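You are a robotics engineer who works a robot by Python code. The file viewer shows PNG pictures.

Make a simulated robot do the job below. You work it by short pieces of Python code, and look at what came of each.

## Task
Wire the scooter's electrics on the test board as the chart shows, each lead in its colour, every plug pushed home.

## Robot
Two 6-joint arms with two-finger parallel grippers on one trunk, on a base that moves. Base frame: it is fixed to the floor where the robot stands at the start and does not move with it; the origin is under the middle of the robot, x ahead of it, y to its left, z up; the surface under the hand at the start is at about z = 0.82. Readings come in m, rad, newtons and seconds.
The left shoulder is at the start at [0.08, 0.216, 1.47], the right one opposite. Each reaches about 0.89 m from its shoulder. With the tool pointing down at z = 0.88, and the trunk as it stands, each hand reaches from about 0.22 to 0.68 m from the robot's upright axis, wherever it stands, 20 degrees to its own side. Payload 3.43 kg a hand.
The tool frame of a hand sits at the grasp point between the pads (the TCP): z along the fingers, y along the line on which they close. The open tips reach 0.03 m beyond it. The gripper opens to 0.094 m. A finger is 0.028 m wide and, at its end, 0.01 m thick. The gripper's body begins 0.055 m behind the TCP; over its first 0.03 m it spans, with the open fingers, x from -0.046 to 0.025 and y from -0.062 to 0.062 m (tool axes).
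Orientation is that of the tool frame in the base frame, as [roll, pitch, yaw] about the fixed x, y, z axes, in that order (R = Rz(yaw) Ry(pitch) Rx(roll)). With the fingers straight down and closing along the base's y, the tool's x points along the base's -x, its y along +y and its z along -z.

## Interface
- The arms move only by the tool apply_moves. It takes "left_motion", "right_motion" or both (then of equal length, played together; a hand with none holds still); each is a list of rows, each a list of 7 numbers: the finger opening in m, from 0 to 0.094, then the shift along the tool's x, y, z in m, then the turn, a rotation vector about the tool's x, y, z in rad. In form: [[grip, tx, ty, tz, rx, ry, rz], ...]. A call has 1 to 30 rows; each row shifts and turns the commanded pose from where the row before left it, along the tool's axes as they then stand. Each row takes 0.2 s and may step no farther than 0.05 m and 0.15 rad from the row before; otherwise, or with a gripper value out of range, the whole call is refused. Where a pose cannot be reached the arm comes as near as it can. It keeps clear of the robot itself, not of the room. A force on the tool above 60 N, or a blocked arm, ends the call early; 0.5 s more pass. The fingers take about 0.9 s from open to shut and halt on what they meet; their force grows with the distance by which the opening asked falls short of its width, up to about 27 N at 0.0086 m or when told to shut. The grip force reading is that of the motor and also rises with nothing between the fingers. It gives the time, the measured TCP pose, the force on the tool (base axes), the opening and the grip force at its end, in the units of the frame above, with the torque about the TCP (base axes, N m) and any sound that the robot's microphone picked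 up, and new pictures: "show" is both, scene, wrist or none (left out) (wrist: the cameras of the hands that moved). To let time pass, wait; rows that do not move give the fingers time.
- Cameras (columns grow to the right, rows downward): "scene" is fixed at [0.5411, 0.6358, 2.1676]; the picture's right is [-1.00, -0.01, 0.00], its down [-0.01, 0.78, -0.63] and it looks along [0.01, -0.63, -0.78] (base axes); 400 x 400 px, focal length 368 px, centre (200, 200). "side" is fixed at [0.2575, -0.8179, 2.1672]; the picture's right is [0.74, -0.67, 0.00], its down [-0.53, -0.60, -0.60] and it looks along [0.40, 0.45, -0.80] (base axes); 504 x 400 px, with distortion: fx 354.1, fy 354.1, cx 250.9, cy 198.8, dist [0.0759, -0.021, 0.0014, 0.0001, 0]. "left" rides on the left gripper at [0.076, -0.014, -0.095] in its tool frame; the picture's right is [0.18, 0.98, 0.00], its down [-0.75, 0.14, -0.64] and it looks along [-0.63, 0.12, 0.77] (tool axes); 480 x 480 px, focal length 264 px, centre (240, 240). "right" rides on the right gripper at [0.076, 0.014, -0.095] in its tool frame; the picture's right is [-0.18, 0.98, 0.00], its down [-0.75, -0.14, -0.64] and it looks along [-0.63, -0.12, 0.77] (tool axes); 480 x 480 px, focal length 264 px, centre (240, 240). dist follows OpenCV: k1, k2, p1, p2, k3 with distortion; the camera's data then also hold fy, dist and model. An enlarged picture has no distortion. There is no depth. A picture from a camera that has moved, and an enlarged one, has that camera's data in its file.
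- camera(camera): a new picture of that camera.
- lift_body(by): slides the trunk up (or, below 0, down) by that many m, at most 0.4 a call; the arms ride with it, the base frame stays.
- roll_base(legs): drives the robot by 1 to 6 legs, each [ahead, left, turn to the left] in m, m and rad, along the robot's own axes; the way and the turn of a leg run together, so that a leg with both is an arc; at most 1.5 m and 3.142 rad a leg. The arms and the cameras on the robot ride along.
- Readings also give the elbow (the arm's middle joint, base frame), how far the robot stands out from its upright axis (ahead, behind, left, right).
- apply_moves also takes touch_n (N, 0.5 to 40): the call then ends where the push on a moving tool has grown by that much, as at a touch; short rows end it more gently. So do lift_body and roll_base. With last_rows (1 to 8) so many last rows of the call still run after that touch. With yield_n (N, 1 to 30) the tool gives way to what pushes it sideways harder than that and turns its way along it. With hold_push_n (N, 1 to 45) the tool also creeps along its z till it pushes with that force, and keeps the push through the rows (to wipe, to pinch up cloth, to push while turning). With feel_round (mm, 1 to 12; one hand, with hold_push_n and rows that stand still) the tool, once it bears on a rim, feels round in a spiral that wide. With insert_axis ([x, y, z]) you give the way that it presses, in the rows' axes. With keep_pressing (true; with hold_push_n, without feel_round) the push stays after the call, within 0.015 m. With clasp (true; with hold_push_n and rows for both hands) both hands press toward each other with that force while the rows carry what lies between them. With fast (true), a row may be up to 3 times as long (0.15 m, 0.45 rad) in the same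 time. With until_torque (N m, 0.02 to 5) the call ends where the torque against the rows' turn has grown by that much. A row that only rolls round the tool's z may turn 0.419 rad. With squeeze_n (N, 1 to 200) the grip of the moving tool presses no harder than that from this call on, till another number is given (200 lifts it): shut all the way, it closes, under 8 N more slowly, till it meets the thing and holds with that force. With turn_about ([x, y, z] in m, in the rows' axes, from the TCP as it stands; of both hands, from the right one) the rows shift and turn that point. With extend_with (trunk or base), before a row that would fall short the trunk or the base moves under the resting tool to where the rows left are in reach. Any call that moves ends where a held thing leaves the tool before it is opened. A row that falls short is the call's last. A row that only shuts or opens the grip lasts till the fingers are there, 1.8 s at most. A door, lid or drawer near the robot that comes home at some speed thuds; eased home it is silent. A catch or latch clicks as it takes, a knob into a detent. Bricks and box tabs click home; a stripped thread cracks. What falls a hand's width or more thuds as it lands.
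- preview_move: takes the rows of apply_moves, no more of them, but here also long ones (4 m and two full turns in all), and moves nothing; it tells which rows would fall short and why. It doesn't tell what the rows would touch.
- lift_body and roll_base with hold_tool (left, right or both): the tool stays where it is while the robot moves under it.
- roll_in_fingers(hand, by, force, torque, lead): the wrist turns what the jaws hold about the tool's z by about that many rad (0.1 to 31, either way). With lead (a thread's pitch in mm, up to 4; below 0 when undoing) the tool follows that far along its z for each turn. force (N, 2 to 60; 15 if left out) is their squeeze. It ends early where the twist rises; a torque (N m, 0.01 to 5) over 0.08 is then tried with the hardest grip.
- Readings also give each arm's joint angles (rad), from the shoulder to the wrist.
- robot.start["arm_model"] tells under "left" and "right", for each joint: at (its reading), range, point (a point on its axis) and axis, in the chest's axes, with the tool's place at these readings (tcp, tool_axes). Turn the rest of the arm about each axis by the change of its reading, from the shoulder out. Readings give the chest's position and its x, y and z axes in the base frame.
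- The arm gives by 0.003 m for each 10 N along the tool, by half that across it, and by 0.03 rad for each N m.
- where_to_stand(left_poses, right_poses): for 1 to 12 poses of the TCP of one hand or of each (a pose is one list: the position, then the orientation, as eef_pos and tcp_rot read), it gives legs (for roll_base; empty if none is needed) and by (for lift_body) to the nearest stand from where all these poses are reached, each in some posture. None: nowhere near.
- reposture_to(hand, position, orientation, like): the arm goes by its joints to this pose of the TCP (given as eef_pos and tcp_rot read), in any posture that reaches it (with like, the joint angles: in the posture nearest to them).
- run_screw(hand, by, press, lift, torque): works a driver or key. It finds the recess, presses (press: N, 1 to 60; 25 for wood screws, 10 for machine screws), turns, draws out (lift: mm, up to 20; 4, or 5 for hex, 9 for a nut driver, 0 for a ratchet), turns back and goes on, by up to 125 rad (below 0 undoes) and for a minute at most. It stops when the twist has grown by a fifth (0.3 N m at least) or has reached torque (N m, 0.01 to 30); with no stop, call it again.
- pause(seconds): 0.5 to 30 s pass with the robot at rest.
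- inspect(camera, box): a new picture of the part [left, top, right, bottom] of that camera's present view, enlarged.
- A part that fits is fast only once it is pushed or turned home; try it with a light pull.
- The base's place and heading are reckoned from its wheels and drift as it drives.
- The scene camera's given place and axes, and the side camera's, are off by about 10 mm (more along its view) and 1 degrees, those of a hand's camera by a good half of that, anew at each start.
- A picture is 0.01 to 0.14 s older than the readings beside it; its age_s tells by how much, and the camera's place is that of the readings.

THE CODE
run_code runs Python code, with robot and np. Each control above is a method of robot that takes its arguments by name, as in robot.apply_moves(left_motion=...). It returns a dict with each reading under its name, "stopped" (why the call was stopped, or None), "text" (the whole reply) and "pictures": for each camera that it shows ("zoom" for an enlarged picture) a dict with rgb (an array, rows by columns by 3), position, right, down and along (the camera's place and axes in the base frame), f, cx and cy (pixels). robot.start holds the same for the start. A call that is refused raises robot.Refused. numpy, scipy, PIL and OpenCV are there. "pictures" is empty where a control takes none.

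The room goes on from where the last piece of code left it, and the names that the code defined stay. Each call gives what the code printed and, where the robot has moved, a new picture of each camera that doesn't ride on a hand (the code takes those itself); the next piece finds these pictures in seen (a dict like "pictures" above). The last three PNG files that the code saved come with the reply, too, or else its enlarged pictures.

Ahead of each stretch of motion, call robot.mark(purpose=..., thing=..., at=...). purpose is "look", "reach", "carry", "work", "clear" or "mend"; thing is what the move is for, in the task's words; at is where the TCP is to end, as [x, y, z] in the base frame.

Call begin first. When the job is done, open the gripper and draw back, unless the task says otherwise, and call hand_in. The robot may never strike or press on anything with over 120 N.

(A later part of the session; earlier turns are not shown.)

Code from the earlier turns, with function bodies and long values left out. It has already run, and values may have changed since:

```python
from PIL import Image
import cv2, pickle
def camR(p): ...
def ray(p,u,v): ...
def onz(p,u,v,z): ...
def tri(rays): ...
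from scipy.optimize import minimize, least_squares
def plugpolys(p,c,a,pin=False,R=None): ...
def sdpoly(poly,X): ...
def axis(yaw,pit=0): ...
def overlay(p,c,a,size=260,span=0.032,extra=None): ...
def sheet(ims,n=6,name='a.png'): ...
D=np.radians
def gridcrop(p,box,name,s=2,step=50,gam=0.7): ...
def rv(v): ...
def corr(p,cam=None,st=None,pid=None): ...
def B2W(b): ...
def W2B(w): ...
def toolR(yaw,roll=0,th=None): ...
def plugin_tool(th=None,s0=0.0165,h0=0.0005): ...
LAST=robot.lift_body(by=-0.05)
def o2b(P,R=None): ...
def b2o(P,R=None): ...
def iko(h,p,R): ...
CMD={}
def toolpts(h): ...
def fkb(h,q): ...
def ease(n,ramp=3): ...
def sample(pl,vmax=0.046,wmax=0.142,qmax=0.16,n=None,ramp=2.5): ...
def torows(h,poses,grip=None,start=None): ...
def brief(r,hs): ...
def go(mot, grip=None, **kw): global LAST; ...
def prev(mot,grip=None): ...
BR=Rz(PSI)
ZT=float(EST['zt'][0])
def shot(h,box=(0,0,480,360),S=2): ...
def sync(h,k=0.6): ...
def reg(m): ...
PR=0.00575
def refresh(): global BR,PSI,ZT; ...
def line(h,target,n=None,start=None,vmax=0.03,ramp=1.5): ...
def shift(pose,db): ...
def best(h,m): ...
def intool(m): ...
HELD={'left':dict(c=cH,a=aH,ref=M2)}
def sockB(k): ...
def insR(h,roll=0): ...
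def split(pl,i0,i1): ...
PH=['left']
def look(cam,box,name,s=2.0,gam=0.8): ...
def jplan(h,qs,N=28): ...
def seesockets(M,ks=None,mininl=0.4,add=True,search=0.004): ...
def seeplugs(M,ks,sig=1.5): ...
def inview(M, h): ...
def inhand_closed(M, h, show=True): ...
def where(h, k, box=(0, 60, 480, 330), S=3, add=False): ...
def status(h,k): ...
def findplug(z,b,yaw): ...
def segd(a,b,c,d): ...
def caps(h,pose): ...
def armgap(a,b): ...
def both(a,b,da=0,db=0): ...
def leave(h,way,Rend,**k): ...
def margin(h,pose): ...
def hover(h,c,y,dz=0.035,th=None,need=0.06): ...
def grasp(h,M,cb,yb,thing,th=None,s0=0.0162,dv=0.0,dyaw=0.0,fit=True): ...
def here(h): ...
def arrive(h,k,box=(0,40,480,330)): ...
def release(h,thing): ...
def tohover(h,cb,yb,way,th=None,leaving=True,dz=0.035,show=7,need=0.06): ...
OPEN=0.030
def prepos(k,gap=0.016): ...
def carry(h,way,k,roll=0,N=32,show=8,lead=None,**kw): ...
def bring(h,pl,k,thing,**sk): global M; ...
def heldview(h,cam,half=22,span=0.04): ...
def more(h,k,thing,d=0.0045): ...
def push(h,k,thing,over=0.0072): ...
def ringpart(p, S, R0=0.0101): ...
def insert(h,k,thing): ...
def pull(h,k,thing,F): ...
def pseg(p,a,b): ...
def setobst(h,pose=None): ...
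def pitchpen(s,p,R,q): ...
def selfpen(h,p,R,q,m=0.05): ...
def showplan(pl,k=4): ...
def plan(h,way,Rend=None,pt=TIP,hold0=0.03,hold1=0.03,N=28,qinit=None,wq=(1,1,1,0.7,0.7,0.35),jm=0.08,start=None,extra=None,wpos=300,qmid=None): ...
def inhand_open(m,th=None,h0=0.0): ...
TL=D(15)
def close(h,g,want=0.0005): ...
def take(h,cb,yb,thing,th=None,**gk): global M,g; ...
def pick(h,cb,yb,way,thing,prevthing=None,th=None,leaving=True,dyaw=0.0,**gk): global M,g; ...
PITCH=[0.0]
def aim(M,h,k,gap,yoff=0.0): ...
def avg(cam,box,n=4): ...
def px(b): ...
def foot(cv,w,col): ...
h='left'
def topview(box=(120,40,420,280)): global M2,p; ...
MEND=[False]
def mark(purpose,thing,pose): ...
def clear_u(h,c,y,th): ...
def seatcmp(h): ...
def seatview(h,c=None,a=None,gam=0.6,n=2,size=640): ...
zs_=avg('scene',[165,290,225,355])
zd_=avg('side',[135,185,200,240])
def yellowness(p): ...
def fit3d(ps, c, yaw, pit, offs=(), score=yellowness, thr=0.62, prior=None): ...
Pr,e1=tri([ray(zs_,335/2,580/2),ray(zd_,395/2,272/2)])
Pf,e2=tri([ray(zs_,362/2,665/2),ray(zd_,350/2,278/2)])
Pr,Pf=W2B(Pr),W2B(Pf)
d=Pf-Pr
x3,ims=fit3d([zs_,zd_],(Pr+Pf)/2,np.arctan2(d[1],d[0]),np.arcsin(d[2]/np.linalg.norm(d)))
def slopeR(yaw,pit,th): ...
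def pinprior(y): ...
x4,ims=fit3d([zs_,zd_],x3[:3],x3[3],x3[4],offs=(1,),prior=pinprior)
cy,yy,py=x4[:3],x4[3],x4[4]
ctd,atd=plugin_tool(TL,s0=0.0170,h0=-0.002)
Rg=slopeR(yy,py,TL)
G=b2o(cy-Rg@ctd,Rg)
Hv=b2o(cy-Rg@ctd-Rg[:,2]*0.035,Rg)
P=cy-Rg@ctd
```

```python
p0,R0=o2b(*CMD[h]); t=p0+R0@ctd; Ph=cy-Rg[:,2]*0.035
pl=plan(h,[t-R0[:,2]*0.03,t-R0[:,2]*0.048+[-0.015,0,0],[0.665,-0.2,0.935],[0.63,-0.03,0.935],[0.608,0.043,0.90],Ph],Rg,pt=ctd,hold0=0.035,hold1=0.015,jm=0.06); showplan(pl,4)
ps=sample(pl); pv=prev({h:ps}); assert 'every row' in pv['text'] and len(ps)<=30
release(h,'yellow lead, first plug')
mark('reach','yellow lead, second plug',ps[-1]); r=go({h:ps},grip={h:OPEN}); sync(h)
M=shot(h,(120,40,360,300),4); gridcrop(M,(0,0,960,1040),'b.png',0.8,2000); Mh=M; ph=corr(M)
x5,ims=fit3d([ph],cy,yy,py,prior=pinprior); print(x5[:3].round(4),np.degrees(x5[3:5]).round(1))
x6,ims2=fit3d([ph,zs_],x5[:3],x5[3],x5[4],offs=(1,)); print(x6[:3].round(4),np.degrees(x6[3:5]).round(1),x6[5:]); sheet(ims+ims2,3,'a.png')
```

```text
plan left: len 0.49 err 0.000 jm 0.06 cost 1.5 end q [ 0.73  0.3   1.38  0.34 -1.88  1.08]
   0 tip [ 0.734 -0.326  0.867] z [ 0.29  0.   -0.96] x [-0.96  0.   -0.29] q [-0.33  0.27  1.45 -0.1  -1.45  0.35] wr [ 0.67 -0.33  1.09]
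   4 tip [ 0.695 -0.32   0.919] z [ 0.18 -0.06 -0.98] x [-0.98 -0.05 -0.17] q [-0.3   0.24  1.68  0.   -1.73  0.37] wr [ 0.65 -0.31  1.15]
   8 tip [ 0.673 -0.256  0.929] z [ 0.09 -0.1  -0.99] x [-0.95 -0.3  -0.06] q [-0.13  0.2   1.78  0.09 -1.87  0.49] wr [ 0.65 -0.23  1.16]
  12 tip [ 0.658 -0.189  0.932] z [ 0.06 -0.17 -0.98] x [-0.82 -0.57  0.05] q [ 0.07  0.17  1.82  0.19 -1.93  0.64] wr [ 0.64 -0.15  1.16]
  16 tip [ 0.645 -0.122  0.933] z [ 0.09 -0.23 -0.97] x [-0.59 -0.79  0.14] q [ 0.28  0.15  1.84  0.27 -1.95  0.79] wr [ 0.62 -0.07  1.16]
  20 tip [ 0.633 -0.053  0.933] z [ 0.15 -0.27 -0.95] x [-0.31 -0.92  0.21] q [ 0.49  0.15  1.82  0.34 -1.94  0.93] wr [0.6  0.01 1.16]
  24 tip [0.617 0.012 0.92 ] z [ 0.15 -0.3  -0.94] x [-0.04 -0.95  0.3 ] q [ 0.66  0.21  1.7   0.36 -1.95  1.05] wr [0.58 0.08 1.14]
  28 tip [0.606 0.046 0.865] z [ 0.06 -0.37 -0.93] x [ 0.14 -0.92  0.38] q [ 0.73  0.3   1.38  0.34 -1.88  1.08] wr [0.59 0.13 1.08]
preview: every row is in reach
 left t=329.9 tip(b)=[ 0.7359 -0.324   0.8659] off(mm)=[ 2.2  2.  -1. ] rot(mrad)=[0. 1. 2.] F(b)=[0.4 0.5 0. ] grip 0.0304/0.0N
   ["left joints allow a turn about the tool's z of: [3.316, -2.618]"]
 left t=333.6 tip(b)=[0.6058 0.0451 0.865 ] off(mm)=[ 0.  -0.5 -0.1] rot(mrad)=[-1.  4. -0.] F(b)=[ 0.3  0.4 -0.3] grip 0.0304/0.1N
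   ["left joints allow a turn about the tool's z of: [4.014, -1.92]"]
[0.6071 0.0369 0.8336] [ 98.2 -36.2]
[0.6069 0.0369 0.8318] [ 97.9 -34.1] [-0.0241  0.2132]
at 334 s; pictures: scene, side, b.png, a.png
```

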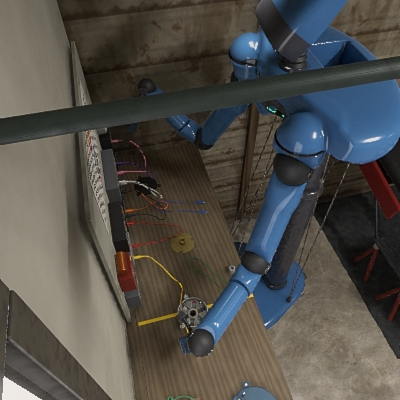

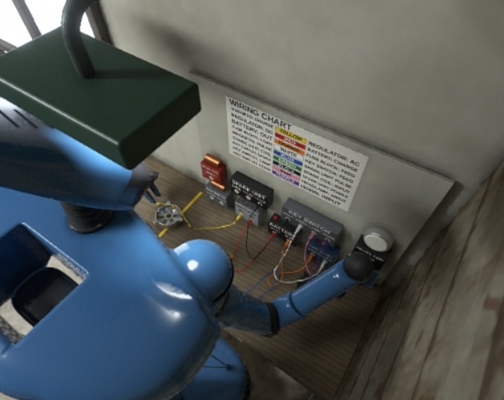

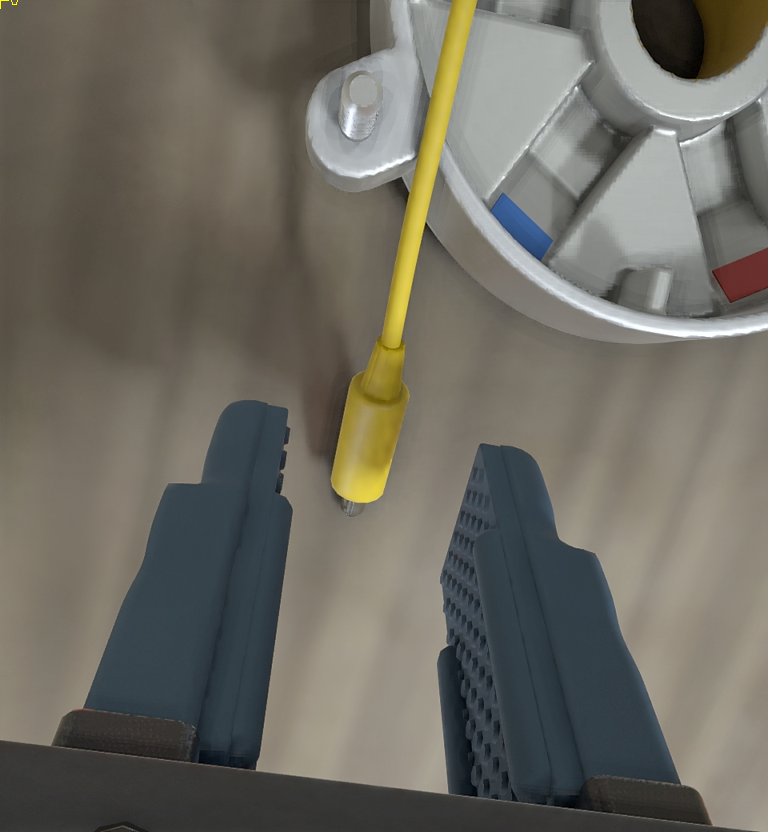

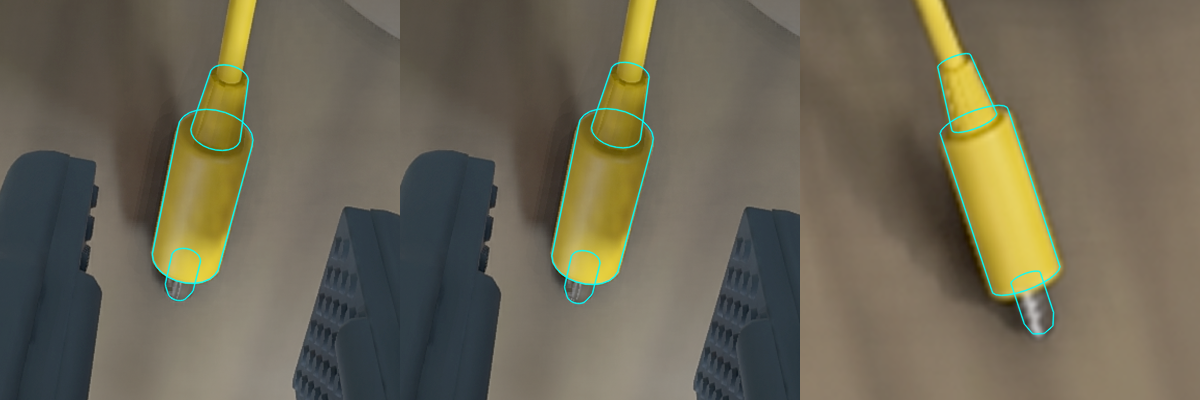

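```python
cy,yy,py=np.array([0.607,0.0369,0.8333]),D(98.1),D(-35.7)
Rg=slopeR(yy,py,TL); G=b2o(cy-Rg@ctd,Rg)
mark('reach','yellow lead, second plug',G); r=go({h:line(h,G,n=7)+[G]},touch_n=3.0)
M1=shot(h,(160,80,320,280),4); p1=corr(M1); pt,Rt=o2b(*best(h,M1))
x7,ims=fit3d([p1],cy,yy,py,prior=pinprior); print(x7[:3].round(4),np.degrees(x7[3:5]).round(1))
def intoolpose(p1,M1,x):
    # plug pose in the tool frame, through the camera of that picture
    pc=intool(M1); Rw=camR(p1); Rc=camR(pc)
    return pc['position']+Rc.T@Rw@(B2W(x[:3])-p1['position']), Rc.T@Rw@(BR@axis(x[3],x[4]))
cH,aH=intoolpose(p1,M1,x7); print('in tool',(cH*1000).round(2),(ctd*1000).round(2),aH.round(3),atd.round(3))
sheet([ims[0],cv2.resize(overlay(intool(M1),ctd,atd,size=400),(400,400))],2,'a.png')
```

```text
left t=335.6 tip(b)=[0.6076 0.0326 0.8331] off(mm)=[-0.2  0.8  1.2] rot(mrad)=[ 3. -2.  2.] F(b)=[-0.1  1.2 -0.6] grip 0.0304/0.1N
   ["left joints allow a turn about the tool's z of: [4.014, -1.92]"]
[0.6065 0.0373 0.833 ] [ 97.9 -34.1]
in tool [-3.94  0.47 27.81] [-4.43  0.   26.91] [-0.973 -0.005  0.233] [-0.966  0.     0.259]
at 336 s; pictures: scene, side, a.png
```

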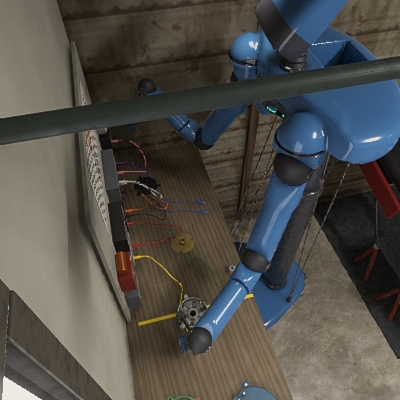

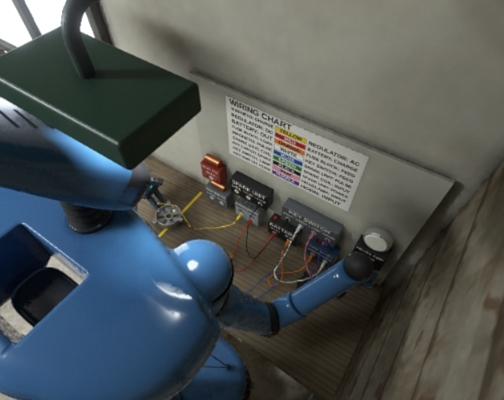

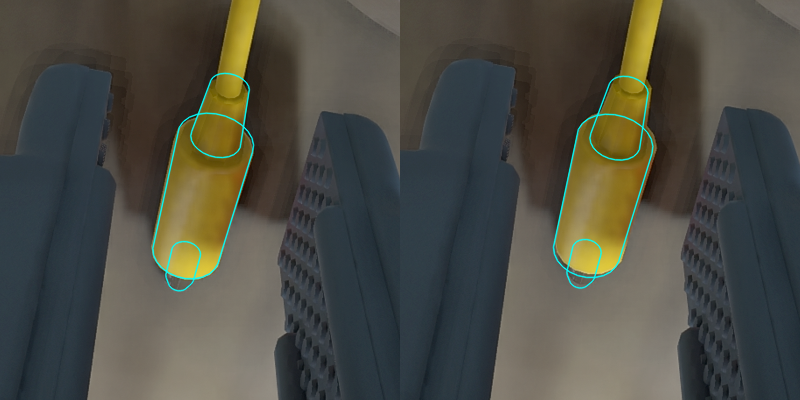

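```python
T=(CMD[h][0]+CMD[h][1][:,2]*0.0008,CMD[h][1])
r=go({h:[T,T]},grip={h:[OPEN,0.0]}); sync(h,0.3)
HELD[h]=dict(c=np.array([-0.0042,0,0.0272]),a=atd.copy()); HELD[h]['ref']=shot(h,(160,100,320,260),3)
im=seatview(h,gam=0.9); Image.fromarray(np.hstack([im,cv2.resize(heldview(h,'scene'),(640,640))])).save('a.png')
setobst(h); c=here(h)
pl=carry(h,[c+[0.002,0.002,0.04],[0.63,0.005,0.98],[0.675,-0.09,1.035],[0.685,-0.18,0.97]],'mag_charge',show=4,hold0=0.04)
```

```text
left t=336.5 tip(b)=[0.6083 0.0334 0.8314] off(mm)=[0.4 1.9 0.2] rot(mrad)=[ 3. -2.  2.] F(b)=[-0.  -0.4  0.6] grip 0.0107/27.1N
   ["left joints allow a turn about the tool's z of: [4.014, -1.92]"]
plan left: len 0.52 err 0.000 jm 0.08 cost 9.9 end q [-0.09  0.18  1.58 -0.03 -1.49  0.11]
   0 tip [0.608 0.032 0.831] z [ 0.05 -0.35 -0.94] x [ 0.13 -0.93  0.35] q [ 0.7   0.27  1.32  0.32 -1.77  1.07] wr [0.6  0.11 1.05]
   4 tip [0.612 0.033 0.894] z [ 0.    0.08 -1.  ] x [ 0.12 -0.99 -0.08] q [ 0.48  0.17  1.71 -0.07 -1.83  1.21] wr [0.61 0.01 1.13]
   8 tip [0.623 0.014 0.954] z [ 0.09  0.21 -0.97] x [-0.05 -0.98 -0.21] q [ 0.38  0.13  1.93 -0.17 -1.9   1.09] wr [ 0.6  -0.04  1.18]
  12 tip [ 0.644 -0.023  1.001] z [ 0.22  0.23 -0.95] x [-0.3  -0.91 -0.29] q [ 0.28  0.13  2.08 -0.18 -1.93  0.9 ] wr [ 0.59 -0.08  1.22]
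  16 tip [ 0.669 -0.075  1.029] z [ 0.32  0.17 -0.93] x [-0.56 -0.76 -0.34] q [ 0.17  0.14  2.14 -0.13 -1.93  0.69] wr [ 0.59 -0.12  1.25]
  20 tip [ 0.678 -0.134  1.014] z [ 0.32  0.08 -0.94] x [-0.79 -0.53 -0.32] q [ 0.06  0.14  2.1  -0.08 -1.91  0.5 ] wr [ 0.6  -0.15  1.24]
  24 tip [ 0.682 -0.18   0.968] z [ 0.27  0.02 -0.96] x [-0.92 -0.29 -0.27] q [-0.02  0.13  1.98 -0.04 -1.83  0.33] wr [ 0.62 -0.18  1.19]
  28 tip [ 0.687 -0.208  0.911] z [ 0.22 -0.   -0.97] x [-0.97 -0.09 -0.22] q [-0.08  0.13  1.8  -0.02 -1.7   0.19] wr [ 0.63 -0.21  1.14]
  32 tip [ 0.72  -0.216  0.864] z [ 0.26  0.   -0.97] x [-0.97  0.   -0.26] q [-0.09  0.18  1.58 -0.03 -1.49  0.11] wr [ 0.66 -0.22  1.09]
at 337 s; pictures: scene, side, a.png
```

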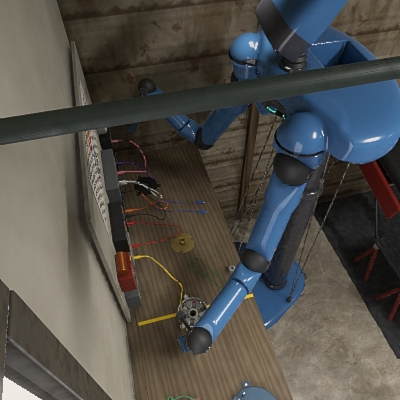

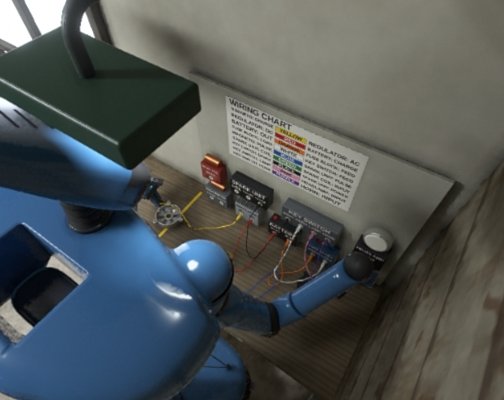

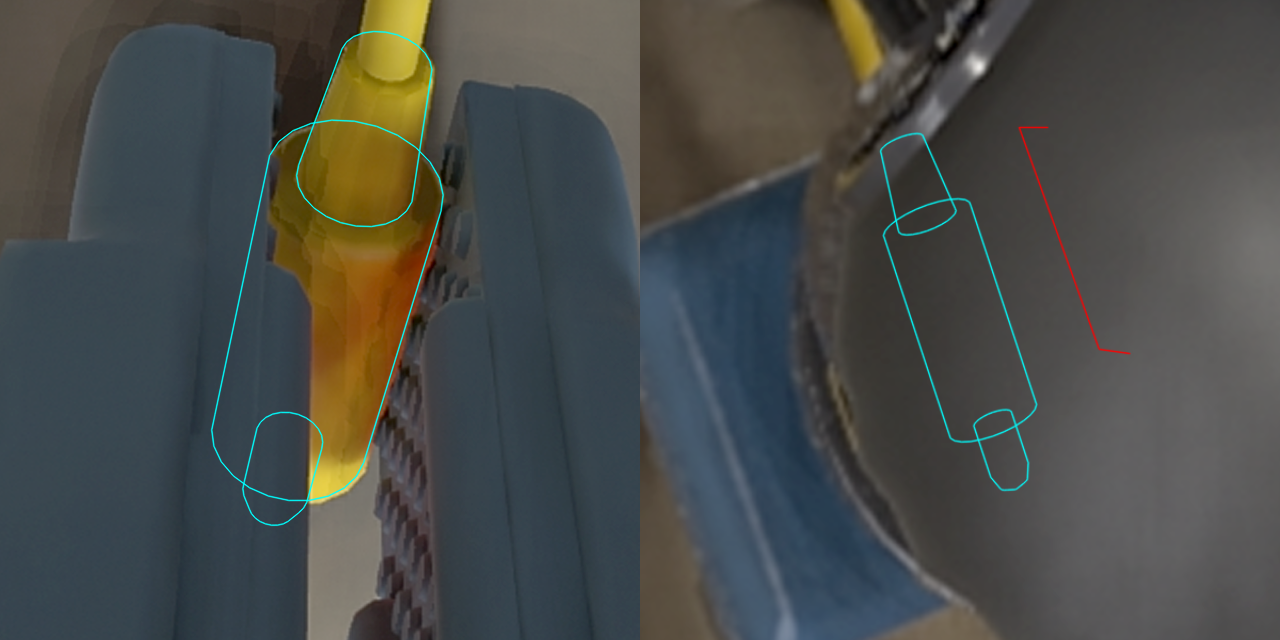

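```python
_pp=pitchpen
def pitchpen(s,p,R,q):
    a=R@HELD[PH[0]]['a']; return np.r_[10*max(-a[2]-0.25-max(0,0.45-1.6*s),0),selfpen(PH[0],p,R,q)]
pl=carry(h,[c+[0.002,0.002,0.04],[0.63,0.005,0.98],[0.675,-0.09,1.035],[0.685,-0.18,0.97]],'mag_charge',show=4,hold0=0.04)
pitchpen=_pp
bring(h,pl,'mag_charge','yellow lead, second plug',vmax=0.032,ramp=4)
im=seatview(h,gam=0.9); Image.fromarray(np.hstack([im,cv2.resize(heldview(h,'scene'),(640,640))])).save('b.png')
z1=look('scene',[110,220,250,360],'c.png',s=2.0)
```

```text
plan left: len 0.52 err 0.000 jm 0.08 cost 1.7 end q [-0.09  0.18  1.58 -0.03 -1.49  0.11]
   0 tip [0.608 0.032 0.831] z [ 0.05 -0.35 -0.94] x [ 0.13 -0.93  0.35] q [ 0.7   0.27  1.32  0.32 -1.77  1.07] wr [0.6  0.11 1.05]
   4 tip [0.612 0.032 0.895] z [ 0.1  -0.25 -0.96] x [ 0.05 -0.97  0.25] q [ 0.66  0.22  1.62  0.27 -1.9   1.07] wr [0.59 0.09 1.12]
   8 tip [0.623 0.013 0.955] z [ 0.21 -0.1  -0.97] x [-0.22 -0.97  0.05] q [ 0.57  0.15  1.91  0.2  -1.93  0.89] wr [0.57 0.04 1.18]
  12 tip [ 0.644 -0.024  1.002] z [ 0.31 -0.04 -0.95] x [-0.46 -0.88 -0.12] q [ 0.46  0.13  2.08  0.18 -1.93  0.72] wr [ 0.57 -0.02  1.22]
  16 tip [ 0.668 -0.076  1.029] z [ 0.37 -0.05 -0.93] x [-0.67 -0.71 -0.23] q [ 0.32  0.14  2.14  0.17 -1.93  0.57] wr [ 0.58 -0.06  1.25]
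  20 tip [ 0.677 -0.135  1.014] z [ 0.34 -0.1  -0.94] x [-0.83 -0.49 -0.25] q [ 0.18  0.14  2.1   0.16 -1.91  0.42] wr [ 0.6  -0.11  1.23]
  24 tip [ 0.682 -0.18   0.969] z [ 0.27 -0.11 -0.96] x [-0.93 -0.28 -0.23] q [ 0.06  0.13  1.97  0.12 -1.83  0.28] wr [ 0.62 -0.16  1.19]
  28 tip [ 0.687 -0.208  0.911] z [ 0.22 -0.07 -0.97] x [-0.97 -0.1  -0.21] q [-0.04  0.13  1.8   0.05 -1.7   0.17] wr [ 0.64 -0.19  1.14]
  32 tip [ 0.72  -0.216  0.864] z [ 0.26  0.   -0.97] x [-0.97  0.   -0.26] q [-0.09  0.18  1.58 -0.03 -1.49  0.11] wr [ 0.66 -0.22  1.09]
20
preview: every row is in reach
 left t=338.8 tip(b)=[ 0.6405 -0.0192  0.9969] off(mm)=[-80.2 198.5 132.2] rot(mrad)=[-341.  -19. 1053.] F(b)=[-0.1 -0.2  0.5] grip 0.0000/19.6N
   ["left joints allow a turn about the tool's z of: [3.665, -2.269]", 'stopped in row 10 (left hand): the held thing left the tool; the commanded pose is now the measured one']
Traceback (most recent call last):
  File "code139", line 7, in <module>
    bring(h,pl,'mag_charge','yellow lead, second plug',vmax=0.032,ramp=4)
    ~~~~~^^^^^^^^^^^^^^^^^^^^^^^^^^^^^^^^^^^^^^^^^^^^^^^^^^^^^^^^^^^^^^^^
  File "code59", line 11, in bring
    mark('carry',thing,ps[-1]); r=go({h:ps}); assert not r['stopped']; M=arrive(h,k)
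                                                     ^^^^^^^^^^^^^^^^
AssertionError
at 339 s; pictures: scene, side
```

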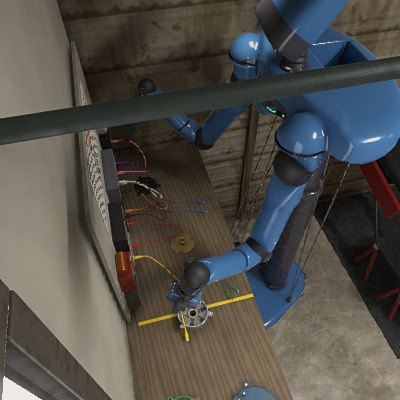

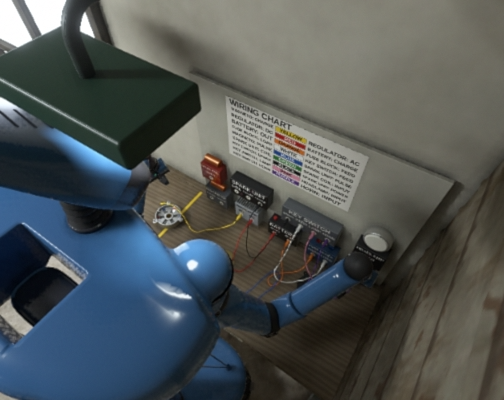

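```python
print([l for l in r['text'].split('\n') if 'heard' in l or 'stop' in l], [l for l in LAST['text'].split('\n') if 'heard' in l or 'stop' in l])
zs_=avg('scene',[160,290,220,355]); Image.fromarray((255*(zs_['rgb']/255.)**0.8).astype(np.uint8)).resize((zs_['rgb'].shape[1]*2,zs_['rgb'].shape[0]*2),Image.LANCZOS).save('a.png')
zd_=avg('side',[135,185,200,240]); Image.fromarray((255*(zd_['rgb']/255.)**0.8).astype(np.uint8)).resize((zd_['rgb'].shape[1]*2,zd_['rgb'].shape[0]*2),Image.LANCZOS).save('b.png')
z2=look('left',[0,0,480,480],'c.png',s=1.6)
```

```text
['stops so far: 1'] ['stops so far: 1', 'stopped in row 10 (left hand): the held thing left the tool; the commanded pose is now the measured one']
at 339 s; pictures: a.png, b.png, c.png
```

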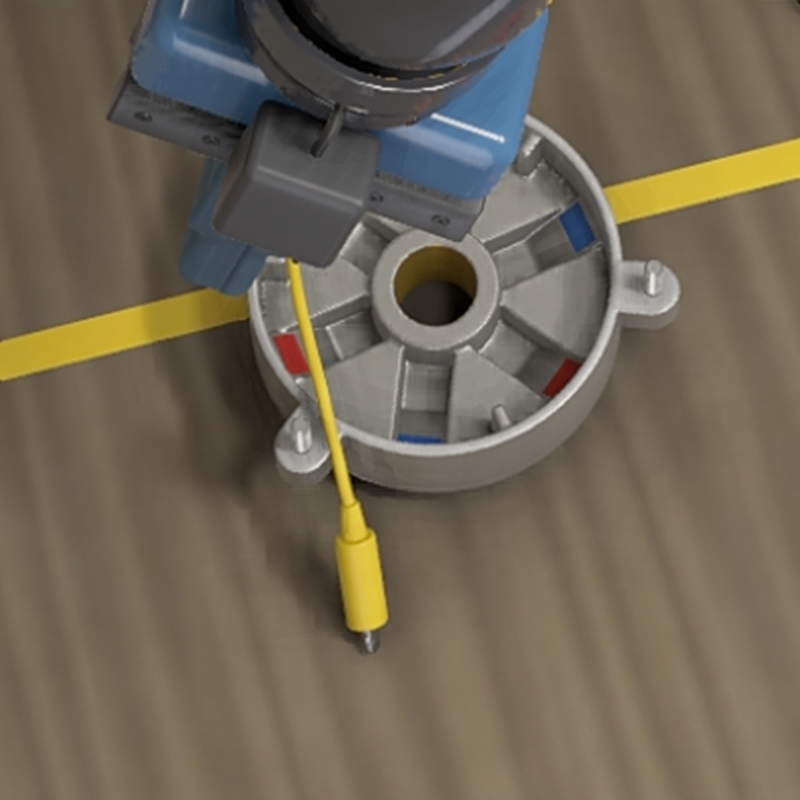

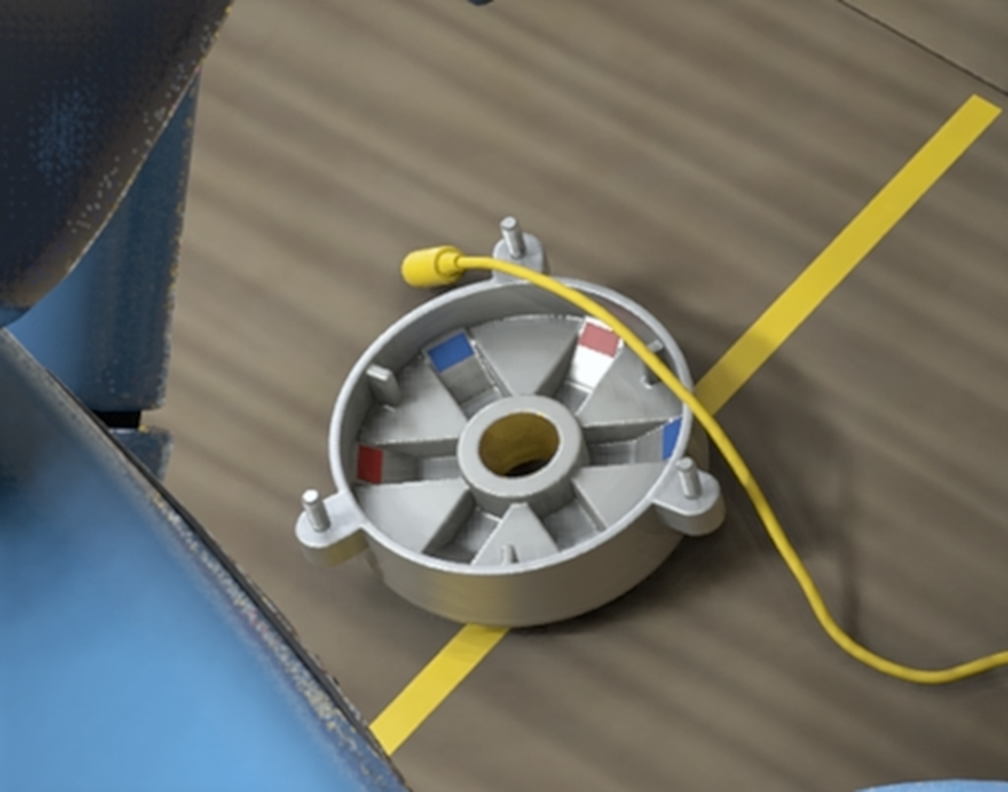

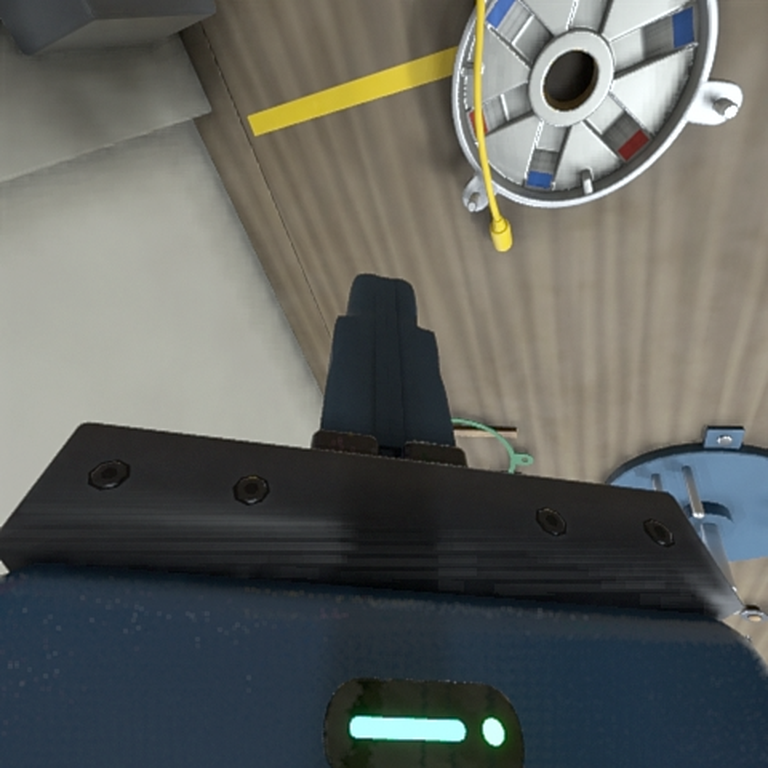

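```python
Pr,e1=tri([ray(zs_,355/2,540/2),ray(zd_,443/2,265/2)]); Pf,e2=tri([ray(zs_,367/2,622/2),ray(zd_,417/2,270/2)])
Pr,Pf=W2B(Pr),W2B(Pf); print(Pr,Pf,e1,e2); d=Pf-Pr
x3,ims=fit3d([zs_,zd_,z2],(Pr+Pf)/2,np.arctan2(d[1],d[0]),np.arcsin(d[2]/np.linalg.norm(d)),offs=(1,2),prior=pinprior)
print(x3[:3].round(4),np.degrees(x3[3:5]).round(1),x3[5:]); sheet(ims,3,'a.png')
rim=np.array([W2B(onz(zs_,a/2,b/2,0.857)) for a,b in((250,300),(622,275),(440,457),(570,400),(290,392),(560,145))])
A=np.c_[2*rim[:,:2],np.ones(len(rim))]; s=np.linalg.lstsq(A,(rim[:,:2]**2).sum(1),rcond=None)[0]; HC=s[:2]; HR=np.sqrt(s[2]+s[0]**2+s[1]**2); print('housing',HC,HR)
print('lug',[W2B(onz(zs_,a/2,b/2,0.857)).round(4) for a,b in((303,475),(278,455),(330,460))])
cy,yy,py=x3[:3],x3[3],x3[4]
Rg=slopeR(yy,py,TL); G=b2o(cy-Rg@ctd,Rg); Hv=b2o(cy-Rg@ctd-Rg[:,2]*0.03,Rg); print(margin(h,G),margin(h,Hv),iko(h,*Hv)[0].round(2))
P=cy-Rg@ctd; F=np.array([[x,y,z] for z in(0.03,0.005) for x in(0.014,-0.014) for y in(0.022,0.012,-0.012,-0.022)])@Rg.T+P
print(np.c_[F,np.linalg.norm(F[:,:2]-HC,axis=1)-HR].round(3)); print((toolpts(h)@Rg.T+P).round(3))
```

```text
[0.6168 0.016  0.8439] [0.6182 0.0336 0.8259] [np.float64(0.0008882211238897459), np.float64(0.0008882211238895398)] [np.float64(0.0006437442067369863), np.float64(0.0006437442067369866)]
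[0.6177 0.0238 0.8357] [ 87.7 -44.2] [ 0.5816  0.9225 -0.0649 -1.0431]
housing [ 0.5769 -0.0504] 0.05511408059930988
lug [array([ 0.6284, -0.0019,  0.857 ]), array([ 0.6341, -0.0094,  0.857 ]), array([ 0.6199, -0.0041,  0.857 ])]
0.17219866546641827 0.09717727829283995 [ 0.72  0.4   1.17  0.39 -1.91  0.91]
[[0.595 0.007 0.842 0.005]
 [0.605 0.007 0.842 0.009]
 [0.629 0.006 0.842 0.021]
 [0.639 0.005 0.842 0.028]
 [0.596 0.031 0.828 0.029]
 [0.606 0.031 0.828 0.031]
 [0.63  0.03  0.828 0.041]
 [0.64  0.03  0.828 0.047]
 [0.596 0.019 0.864 0.017]
 [0.606 0.019 0.864 0.02 ]
 [0.63  0.018 0.864 0.031]
 [0.639 0.018 0.864 0.037]
 [0.597 0.044 0.85  0.041]
 [0.606 0.043 0.85  0.043]
 [0.63  0.042 0.85  0.052]
 [0.64  0.042 0.85  0.057]]
[[ 0.631 -0.001  0.989]
 [ 0.631  0.001  0.968]
 [ 0.605  0.107  0.898]
 [ 0.637  0.106  0.898]
 [ 0.566  0.04   0.922]
 [ 0.67   0.036  0.922]
 [ 0.568  0.084  0.897]
 [ 0.672  0.08   0.897]]
at 339 s; pictures: a.png
```

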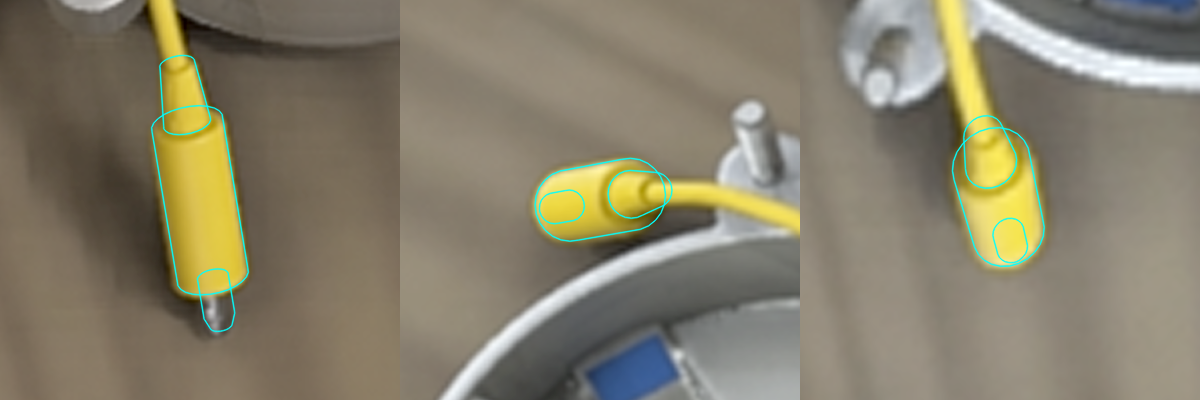

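```python
MEND[0]=True
py=D(-45); Rg=slopeR(yy,py,TL); Ph=cy-Rg[:,2]*0.03
pl=plan(h,[[0.624,0.035,0.915],Ph],Rg,pt=ctd,hold0=0,hold1=0.015,jm=0.06); showplan(pl,7)
ps=sample(pl,vmax=0.035); pv=prev({h:ps}); assert 'every row' in pv['text'] and len(ps)<=30
mark('reach','yellow lead, second plug',ps[-1]); r=go({h:ps},grip={h:0.022}); sync(h)
M=shot(h,(120,40,360,300),4); gridcrop(M,(0,0,960,1040),'b.png',0.8,2000); Mh=M; ph=corr(M)
x5,ims=fit3d([ph],cy,yy,py,prior=pinprior); print(x5[:3].round(4),np.degrees(x5[3:5]).round(1))
x6,ims2=fit3d([ph,zs_],x5[:3],x5[3],x5[4],offs=(1,),prior=pinprior); print(x6[:3].round(4),np.degrees(x6[3:5]).round(1),x6[5:]); sheet(ims+ims2,3,'a.png')
```

```text
plan left: len 0.16 err 0.000 jm 0.04 cost 0.4 end q [ 0.72  0.41  1.16  0.4  -1.91  0.9 ]
   0 tip [ 0.641 -0.019  0.997] z [ 0.3  -0.04 -0.95] x [-0.44 -0.89 -0.1 ] q [ 0.47  0.13  2.06  0.17 -1.93  0.73] wr [ 0.57 -0.01  1.22]
   7 tip [0.633 0.006 0.969] z [ 0.23 -0.14 -0.96] x [-0.32 -0.94  0.06] q [ 0.58  0.18  1.91  0.27 -1.95  0.81] wr [0.58 0.04 1.19]
  14 tip [0.627 0.024 0.936] z [ 0.18 -0.27 -0.95] x [-0.2  -0.95  0.24] q [ 0.67  0.23  1.72  0.36 -1.95  0.88] wr [0.59 0.09 1.16]
  21 tip [0.622 0.031 0.899] z [ 0.06 -0.42 -0.91] x [-0.08 -0.91  0.41] q [ 0.71  0.33  1.43  0.4  -1.96  0.93] wr [0.61 0.13 1.11]
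  28 tip [0.618 0.033 0.861] z [-0.02 -0.5  -0.87] x [-0.03 -0.87  0.5 ] q [ 0.72  0.41  1.16  0.4  -1.91  0.9 ] wr [0.62 0.15 1.06]
preview: every row is in reach
 left t=341.1 tip(b)=[0.6191 0.0357 0.8607] off(mm)=[ 0.9  2.2 -0.5] rot(mrad)=[3. 1. 3.] F(b)=[-0.  -0.5 -1.5] grip 0.0220/0.0N
   ["left joints allow a turn about the tool's z of: [3.84, -2.094]"]
[0.6185 0.0243 0.8355] [ 86.8 -43.5]
[0.6184 0.024  0.8345] [ 86.4 -39.5] [ 0.7992 -1.3319]
at 341 s; pictures: scene, side, b.png, a.png
```

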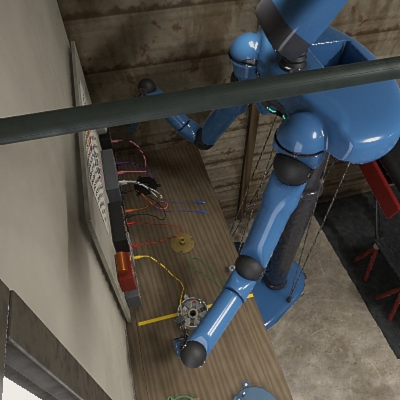

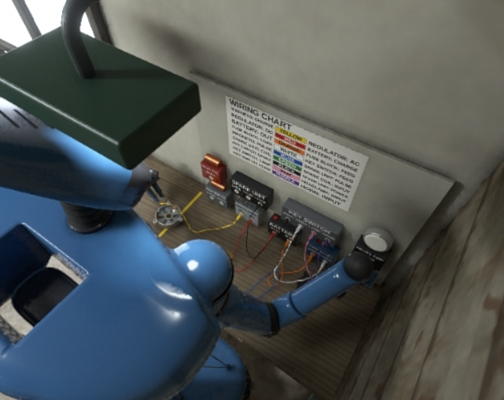

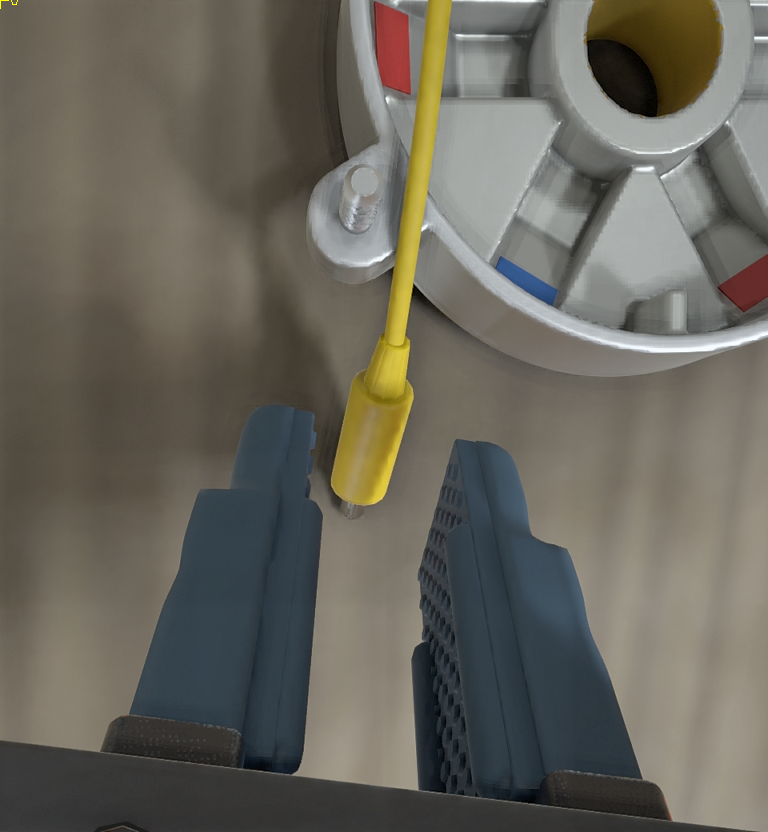

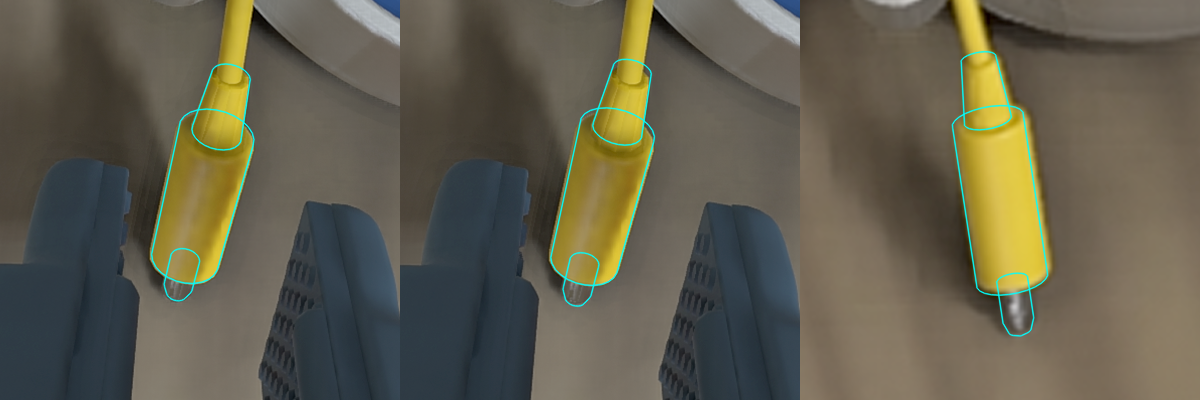

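```python
cy,yy,py=x5[:3].copy(),D(87),D(-44.7)
ctd,atd=plugin_tool(TL,s0=0.0170,h0=-0.003)
Rg=slopeR(yy,py,TL); G=b2o(cy-Rg@ctd,Rg)
mark('reach','yellow lead, second plug',G); r=go({h:line(h,G,n=7)+[G]},touch_n=3.0)
M1=shot(h,(160,80,320,280),4); p1=corr(M1); pt,Rt=o2b(*best(h,M1))
x7,ims=fit3d([p1],cy,yy,py,prior=pinprior); print(x7[:3].round(4),np.degrees(x7[3:5]).round(1))
cH,aH=intoolpose(p1,M1,x7); print('in tool',(cH*1000).round(2),(ctd*1000).round(2),aH.round(3),atd.round(3))
sheet([ims[0],cv2.resize(overlay(intool(M1),ctd,atd,size=400),(400,400))],2,'a.png')
```

```text
left t=343.0 tip(b)=[0.6177 0.0194 0.8357] off(mm)=[-0.5  1.3  1.3] rot(mrad)=[-5.  2.  7.] F(b)=[-0.3  0.2 -0.1] grip 0.0220/0.0N
   ["left joints allow a turn about the tool's z of: [3.84, -2.094]"]
[0.6183 0.0237 0.8351] [ 86.4 -41.7]
in tool [-4.34  0.   27.54] [-4.69  0.   25.95] [-0.979 -0.014  0.204] [-0.966  0.     0.259]
at 343 s; pictures: scene, side, a.png
```

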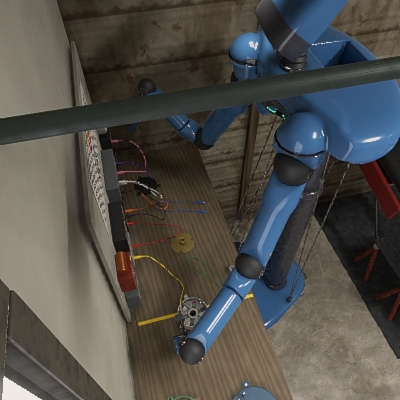

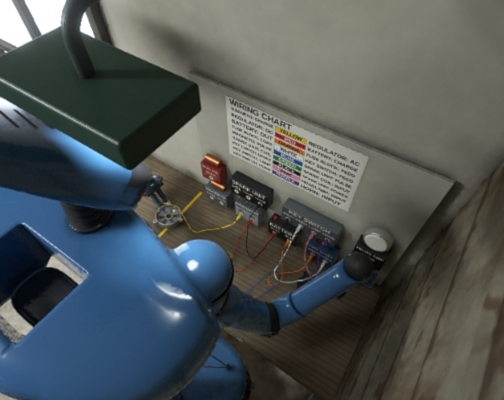

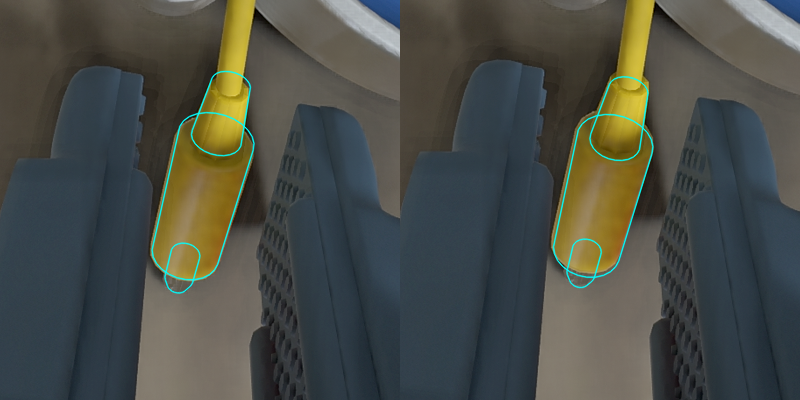

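```python
T=(CMD[h][0]+CMD[h][1][:,2]*0.001,CMD[h][1])
r=go({h:[T,T]},grip={h:[0.022,0.0]}); sync(h,0.3); MEND[0]=False
HELD[h]=dict(c=np.array([-0.0045,0,0.0265]),a=atd.copy()); HELD[h]['ref']=shot(h,(160,100,320,260),3)
im=seatview(h,gam=0.9); Image.fromarray(im).save('a.png')
```

```text
left t=343.9 tip(b)=[0.6168 0.0186 0.8348] off(mm)=[-1.4  0.8  1.4] rot(mrad)=[4. 0. 5.] F(b)=[-0.7 -0.3 -0.1] grip 0.0106/27.3N
   ["left joints allow a turn about the tool's z of: [3.84, -2.094]"]
at 344 s; pictures: scene, side, a.png
```

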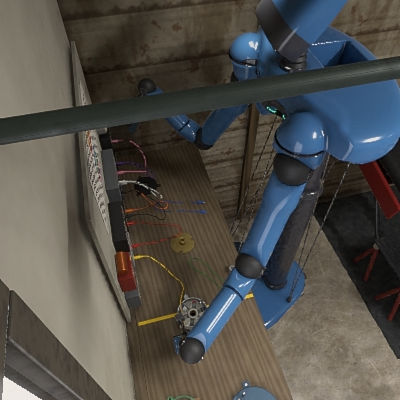

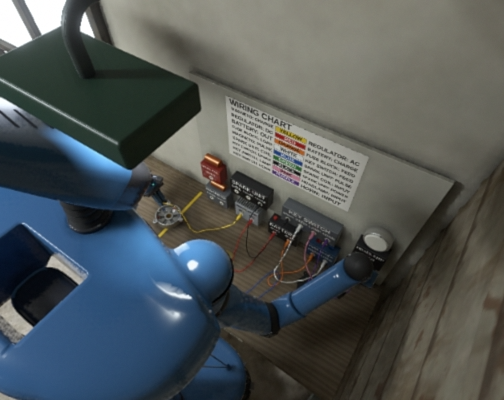

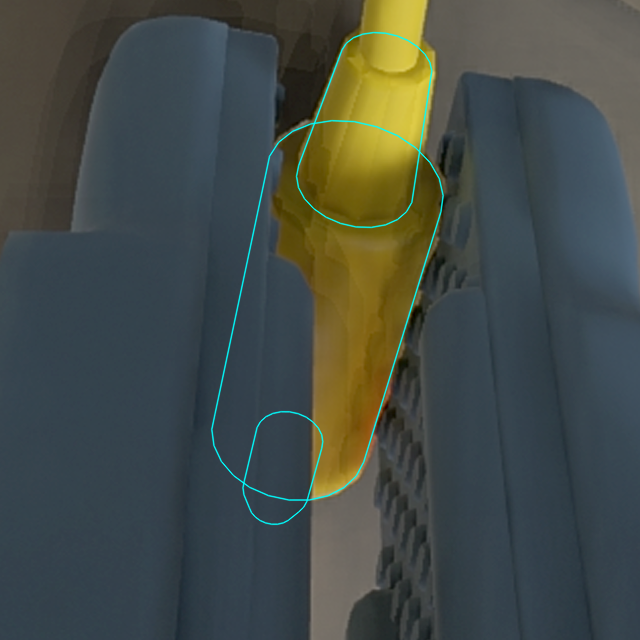

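```python
setobst(h); c=here(h)
def pitchpen(s,p,R,q):
    a=R@HELD[PH[0]]['a']; return np.r_[10*max(-a[2]-0.25-max(0,0.55-1.6*s),0),selfpen(PH[0],p,R,q)]
pl=carry(h,[c+[0.002,0.008,0.04],[0.635,0.005,0.975],[0.675,-0.09,1.03],[0.685,-0.18,0.97]],'mag_charge',show=4,hold0=0.04)
pitchpen=_pp
bring(h,pl,'mag_charge','yellow lead, second plug',vmax=0.026,ramp=7)
im=seatview(h,gam=0.9); Image.fromarray(np.hstack([im,cv2.resize(heldview(h,'scene'),(640,640))])).save('b.png')
z1=look('scene',[110,220,250,360],'c.png',s=2.0)
```

```text
plan left: len 0.51 err 0.000 jm 0.08 cost 2.2 end q [-0.09  0.17  1.58 -0.03 -1.49  0.12]
   0 tip [0.618 0.018 0.834] z [-0.03 -0.49 -0.87] x [-0.04 -0.87  0.49] q [ 0.69  0.39  1.11  0.39 -1.83  0.89] wr [0.62 0.13 1.04]
   4 tip [0.622 0.025 0.895] z [ 0.1  -0.39 -0.92] x [-0.13 -0.92  0.38] q [ 0.7   0.28  1.5   0.4  -1.93  0.9 ] wr [0.6  0.12 1.11]
   8 tip [0.63  0.009 0.955] z [ 0.26 -0.27 -0.93] x [-0.36 -0.92  0.16] q [ 0.66  0.18  1.84  0.41 -1.93  0.75] wr [0.57 0.07 1.17]
  12 tip [ 0.648 -0.028  1.   ] z [ 0.35 -0.21 -0.91] x [-0.57 -0.82 -0.03] q [ 0.56  0.15  2.02  0.4  -1.93  0.61] wr [0.57 0.02 1.21]
  16 tip [ 0.67  -0.08   1.025] z [ 0.38 -0.21 -0.9 ] x [-0.75 -0.65 -0.16] q [ 0.41  0.15  2.09  0.37 -1.93  0.48] wr [ 0.58 -0.03  1.24]
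  20 tip [ 0.677 -0.138  1.008] z [ 0.32 -0.23 -0.92] x [-0.87 -0.44 -0.2 ] q [ 0.25  0.14  2.06  0.32 -1.91  0.35] wr [ 0.6  -0.08  1.22]
  24 tip [ 0.682 -0.182  0.965] z [ 0.25 -0.19 -0.95] x [-0.95 -0.25 -0.2 ] q [ 0.1   0.13  1.95  0.22 -1.83  0.24] wr [ 0.62 -0.14  1.19]
  28 tip [ 0.687 -0.209  0.909] z [ 0.21 -0.11 -0.97] x [-0.98 -0.09 -0.2 ] q [-0.02  0.13  1.78  0.1  -1.7   0.14] wr [ 0.64 -0.18  1.14]
  32 tip [ 0.72  -0.216  0.864] z [ 0.26  0.   -0.97] x [-0.97  0.   -0.26] q [-0.09  0.17  1.58 -0.03 -1.49  0.12] wr [ 0.66 -0.22  1.09]
25
preview: every row is in reach
 left t=349.5 tip(b)=[ 0.7201 -0.2178  0.8634] off(mm)=[ 0.1 -1.5 -0.1] rot(mrad)=[ 2. -0. -1.] F(b)=[-0.9  0.9 -1. ] grip 0.0106/26.7N
   ["left joints allow a turn about the tool's z of: [3.142, -2.793]"]
   mag_pulse [-0.    0.32 -0.09] r 10.04 seen 1.00
   reg_ac [-0.    0.66 -0.27] r 10.04 seen 0.74
slip [-1.14  0.29] shoulder-socket [-16.64  -0.87  -0.74] axis [ 1.    -0.001 -0.   ] sig [0.35 0.33 0.31]
at 349 s; pictures: scene, side, a.png, b.png, c.png
```

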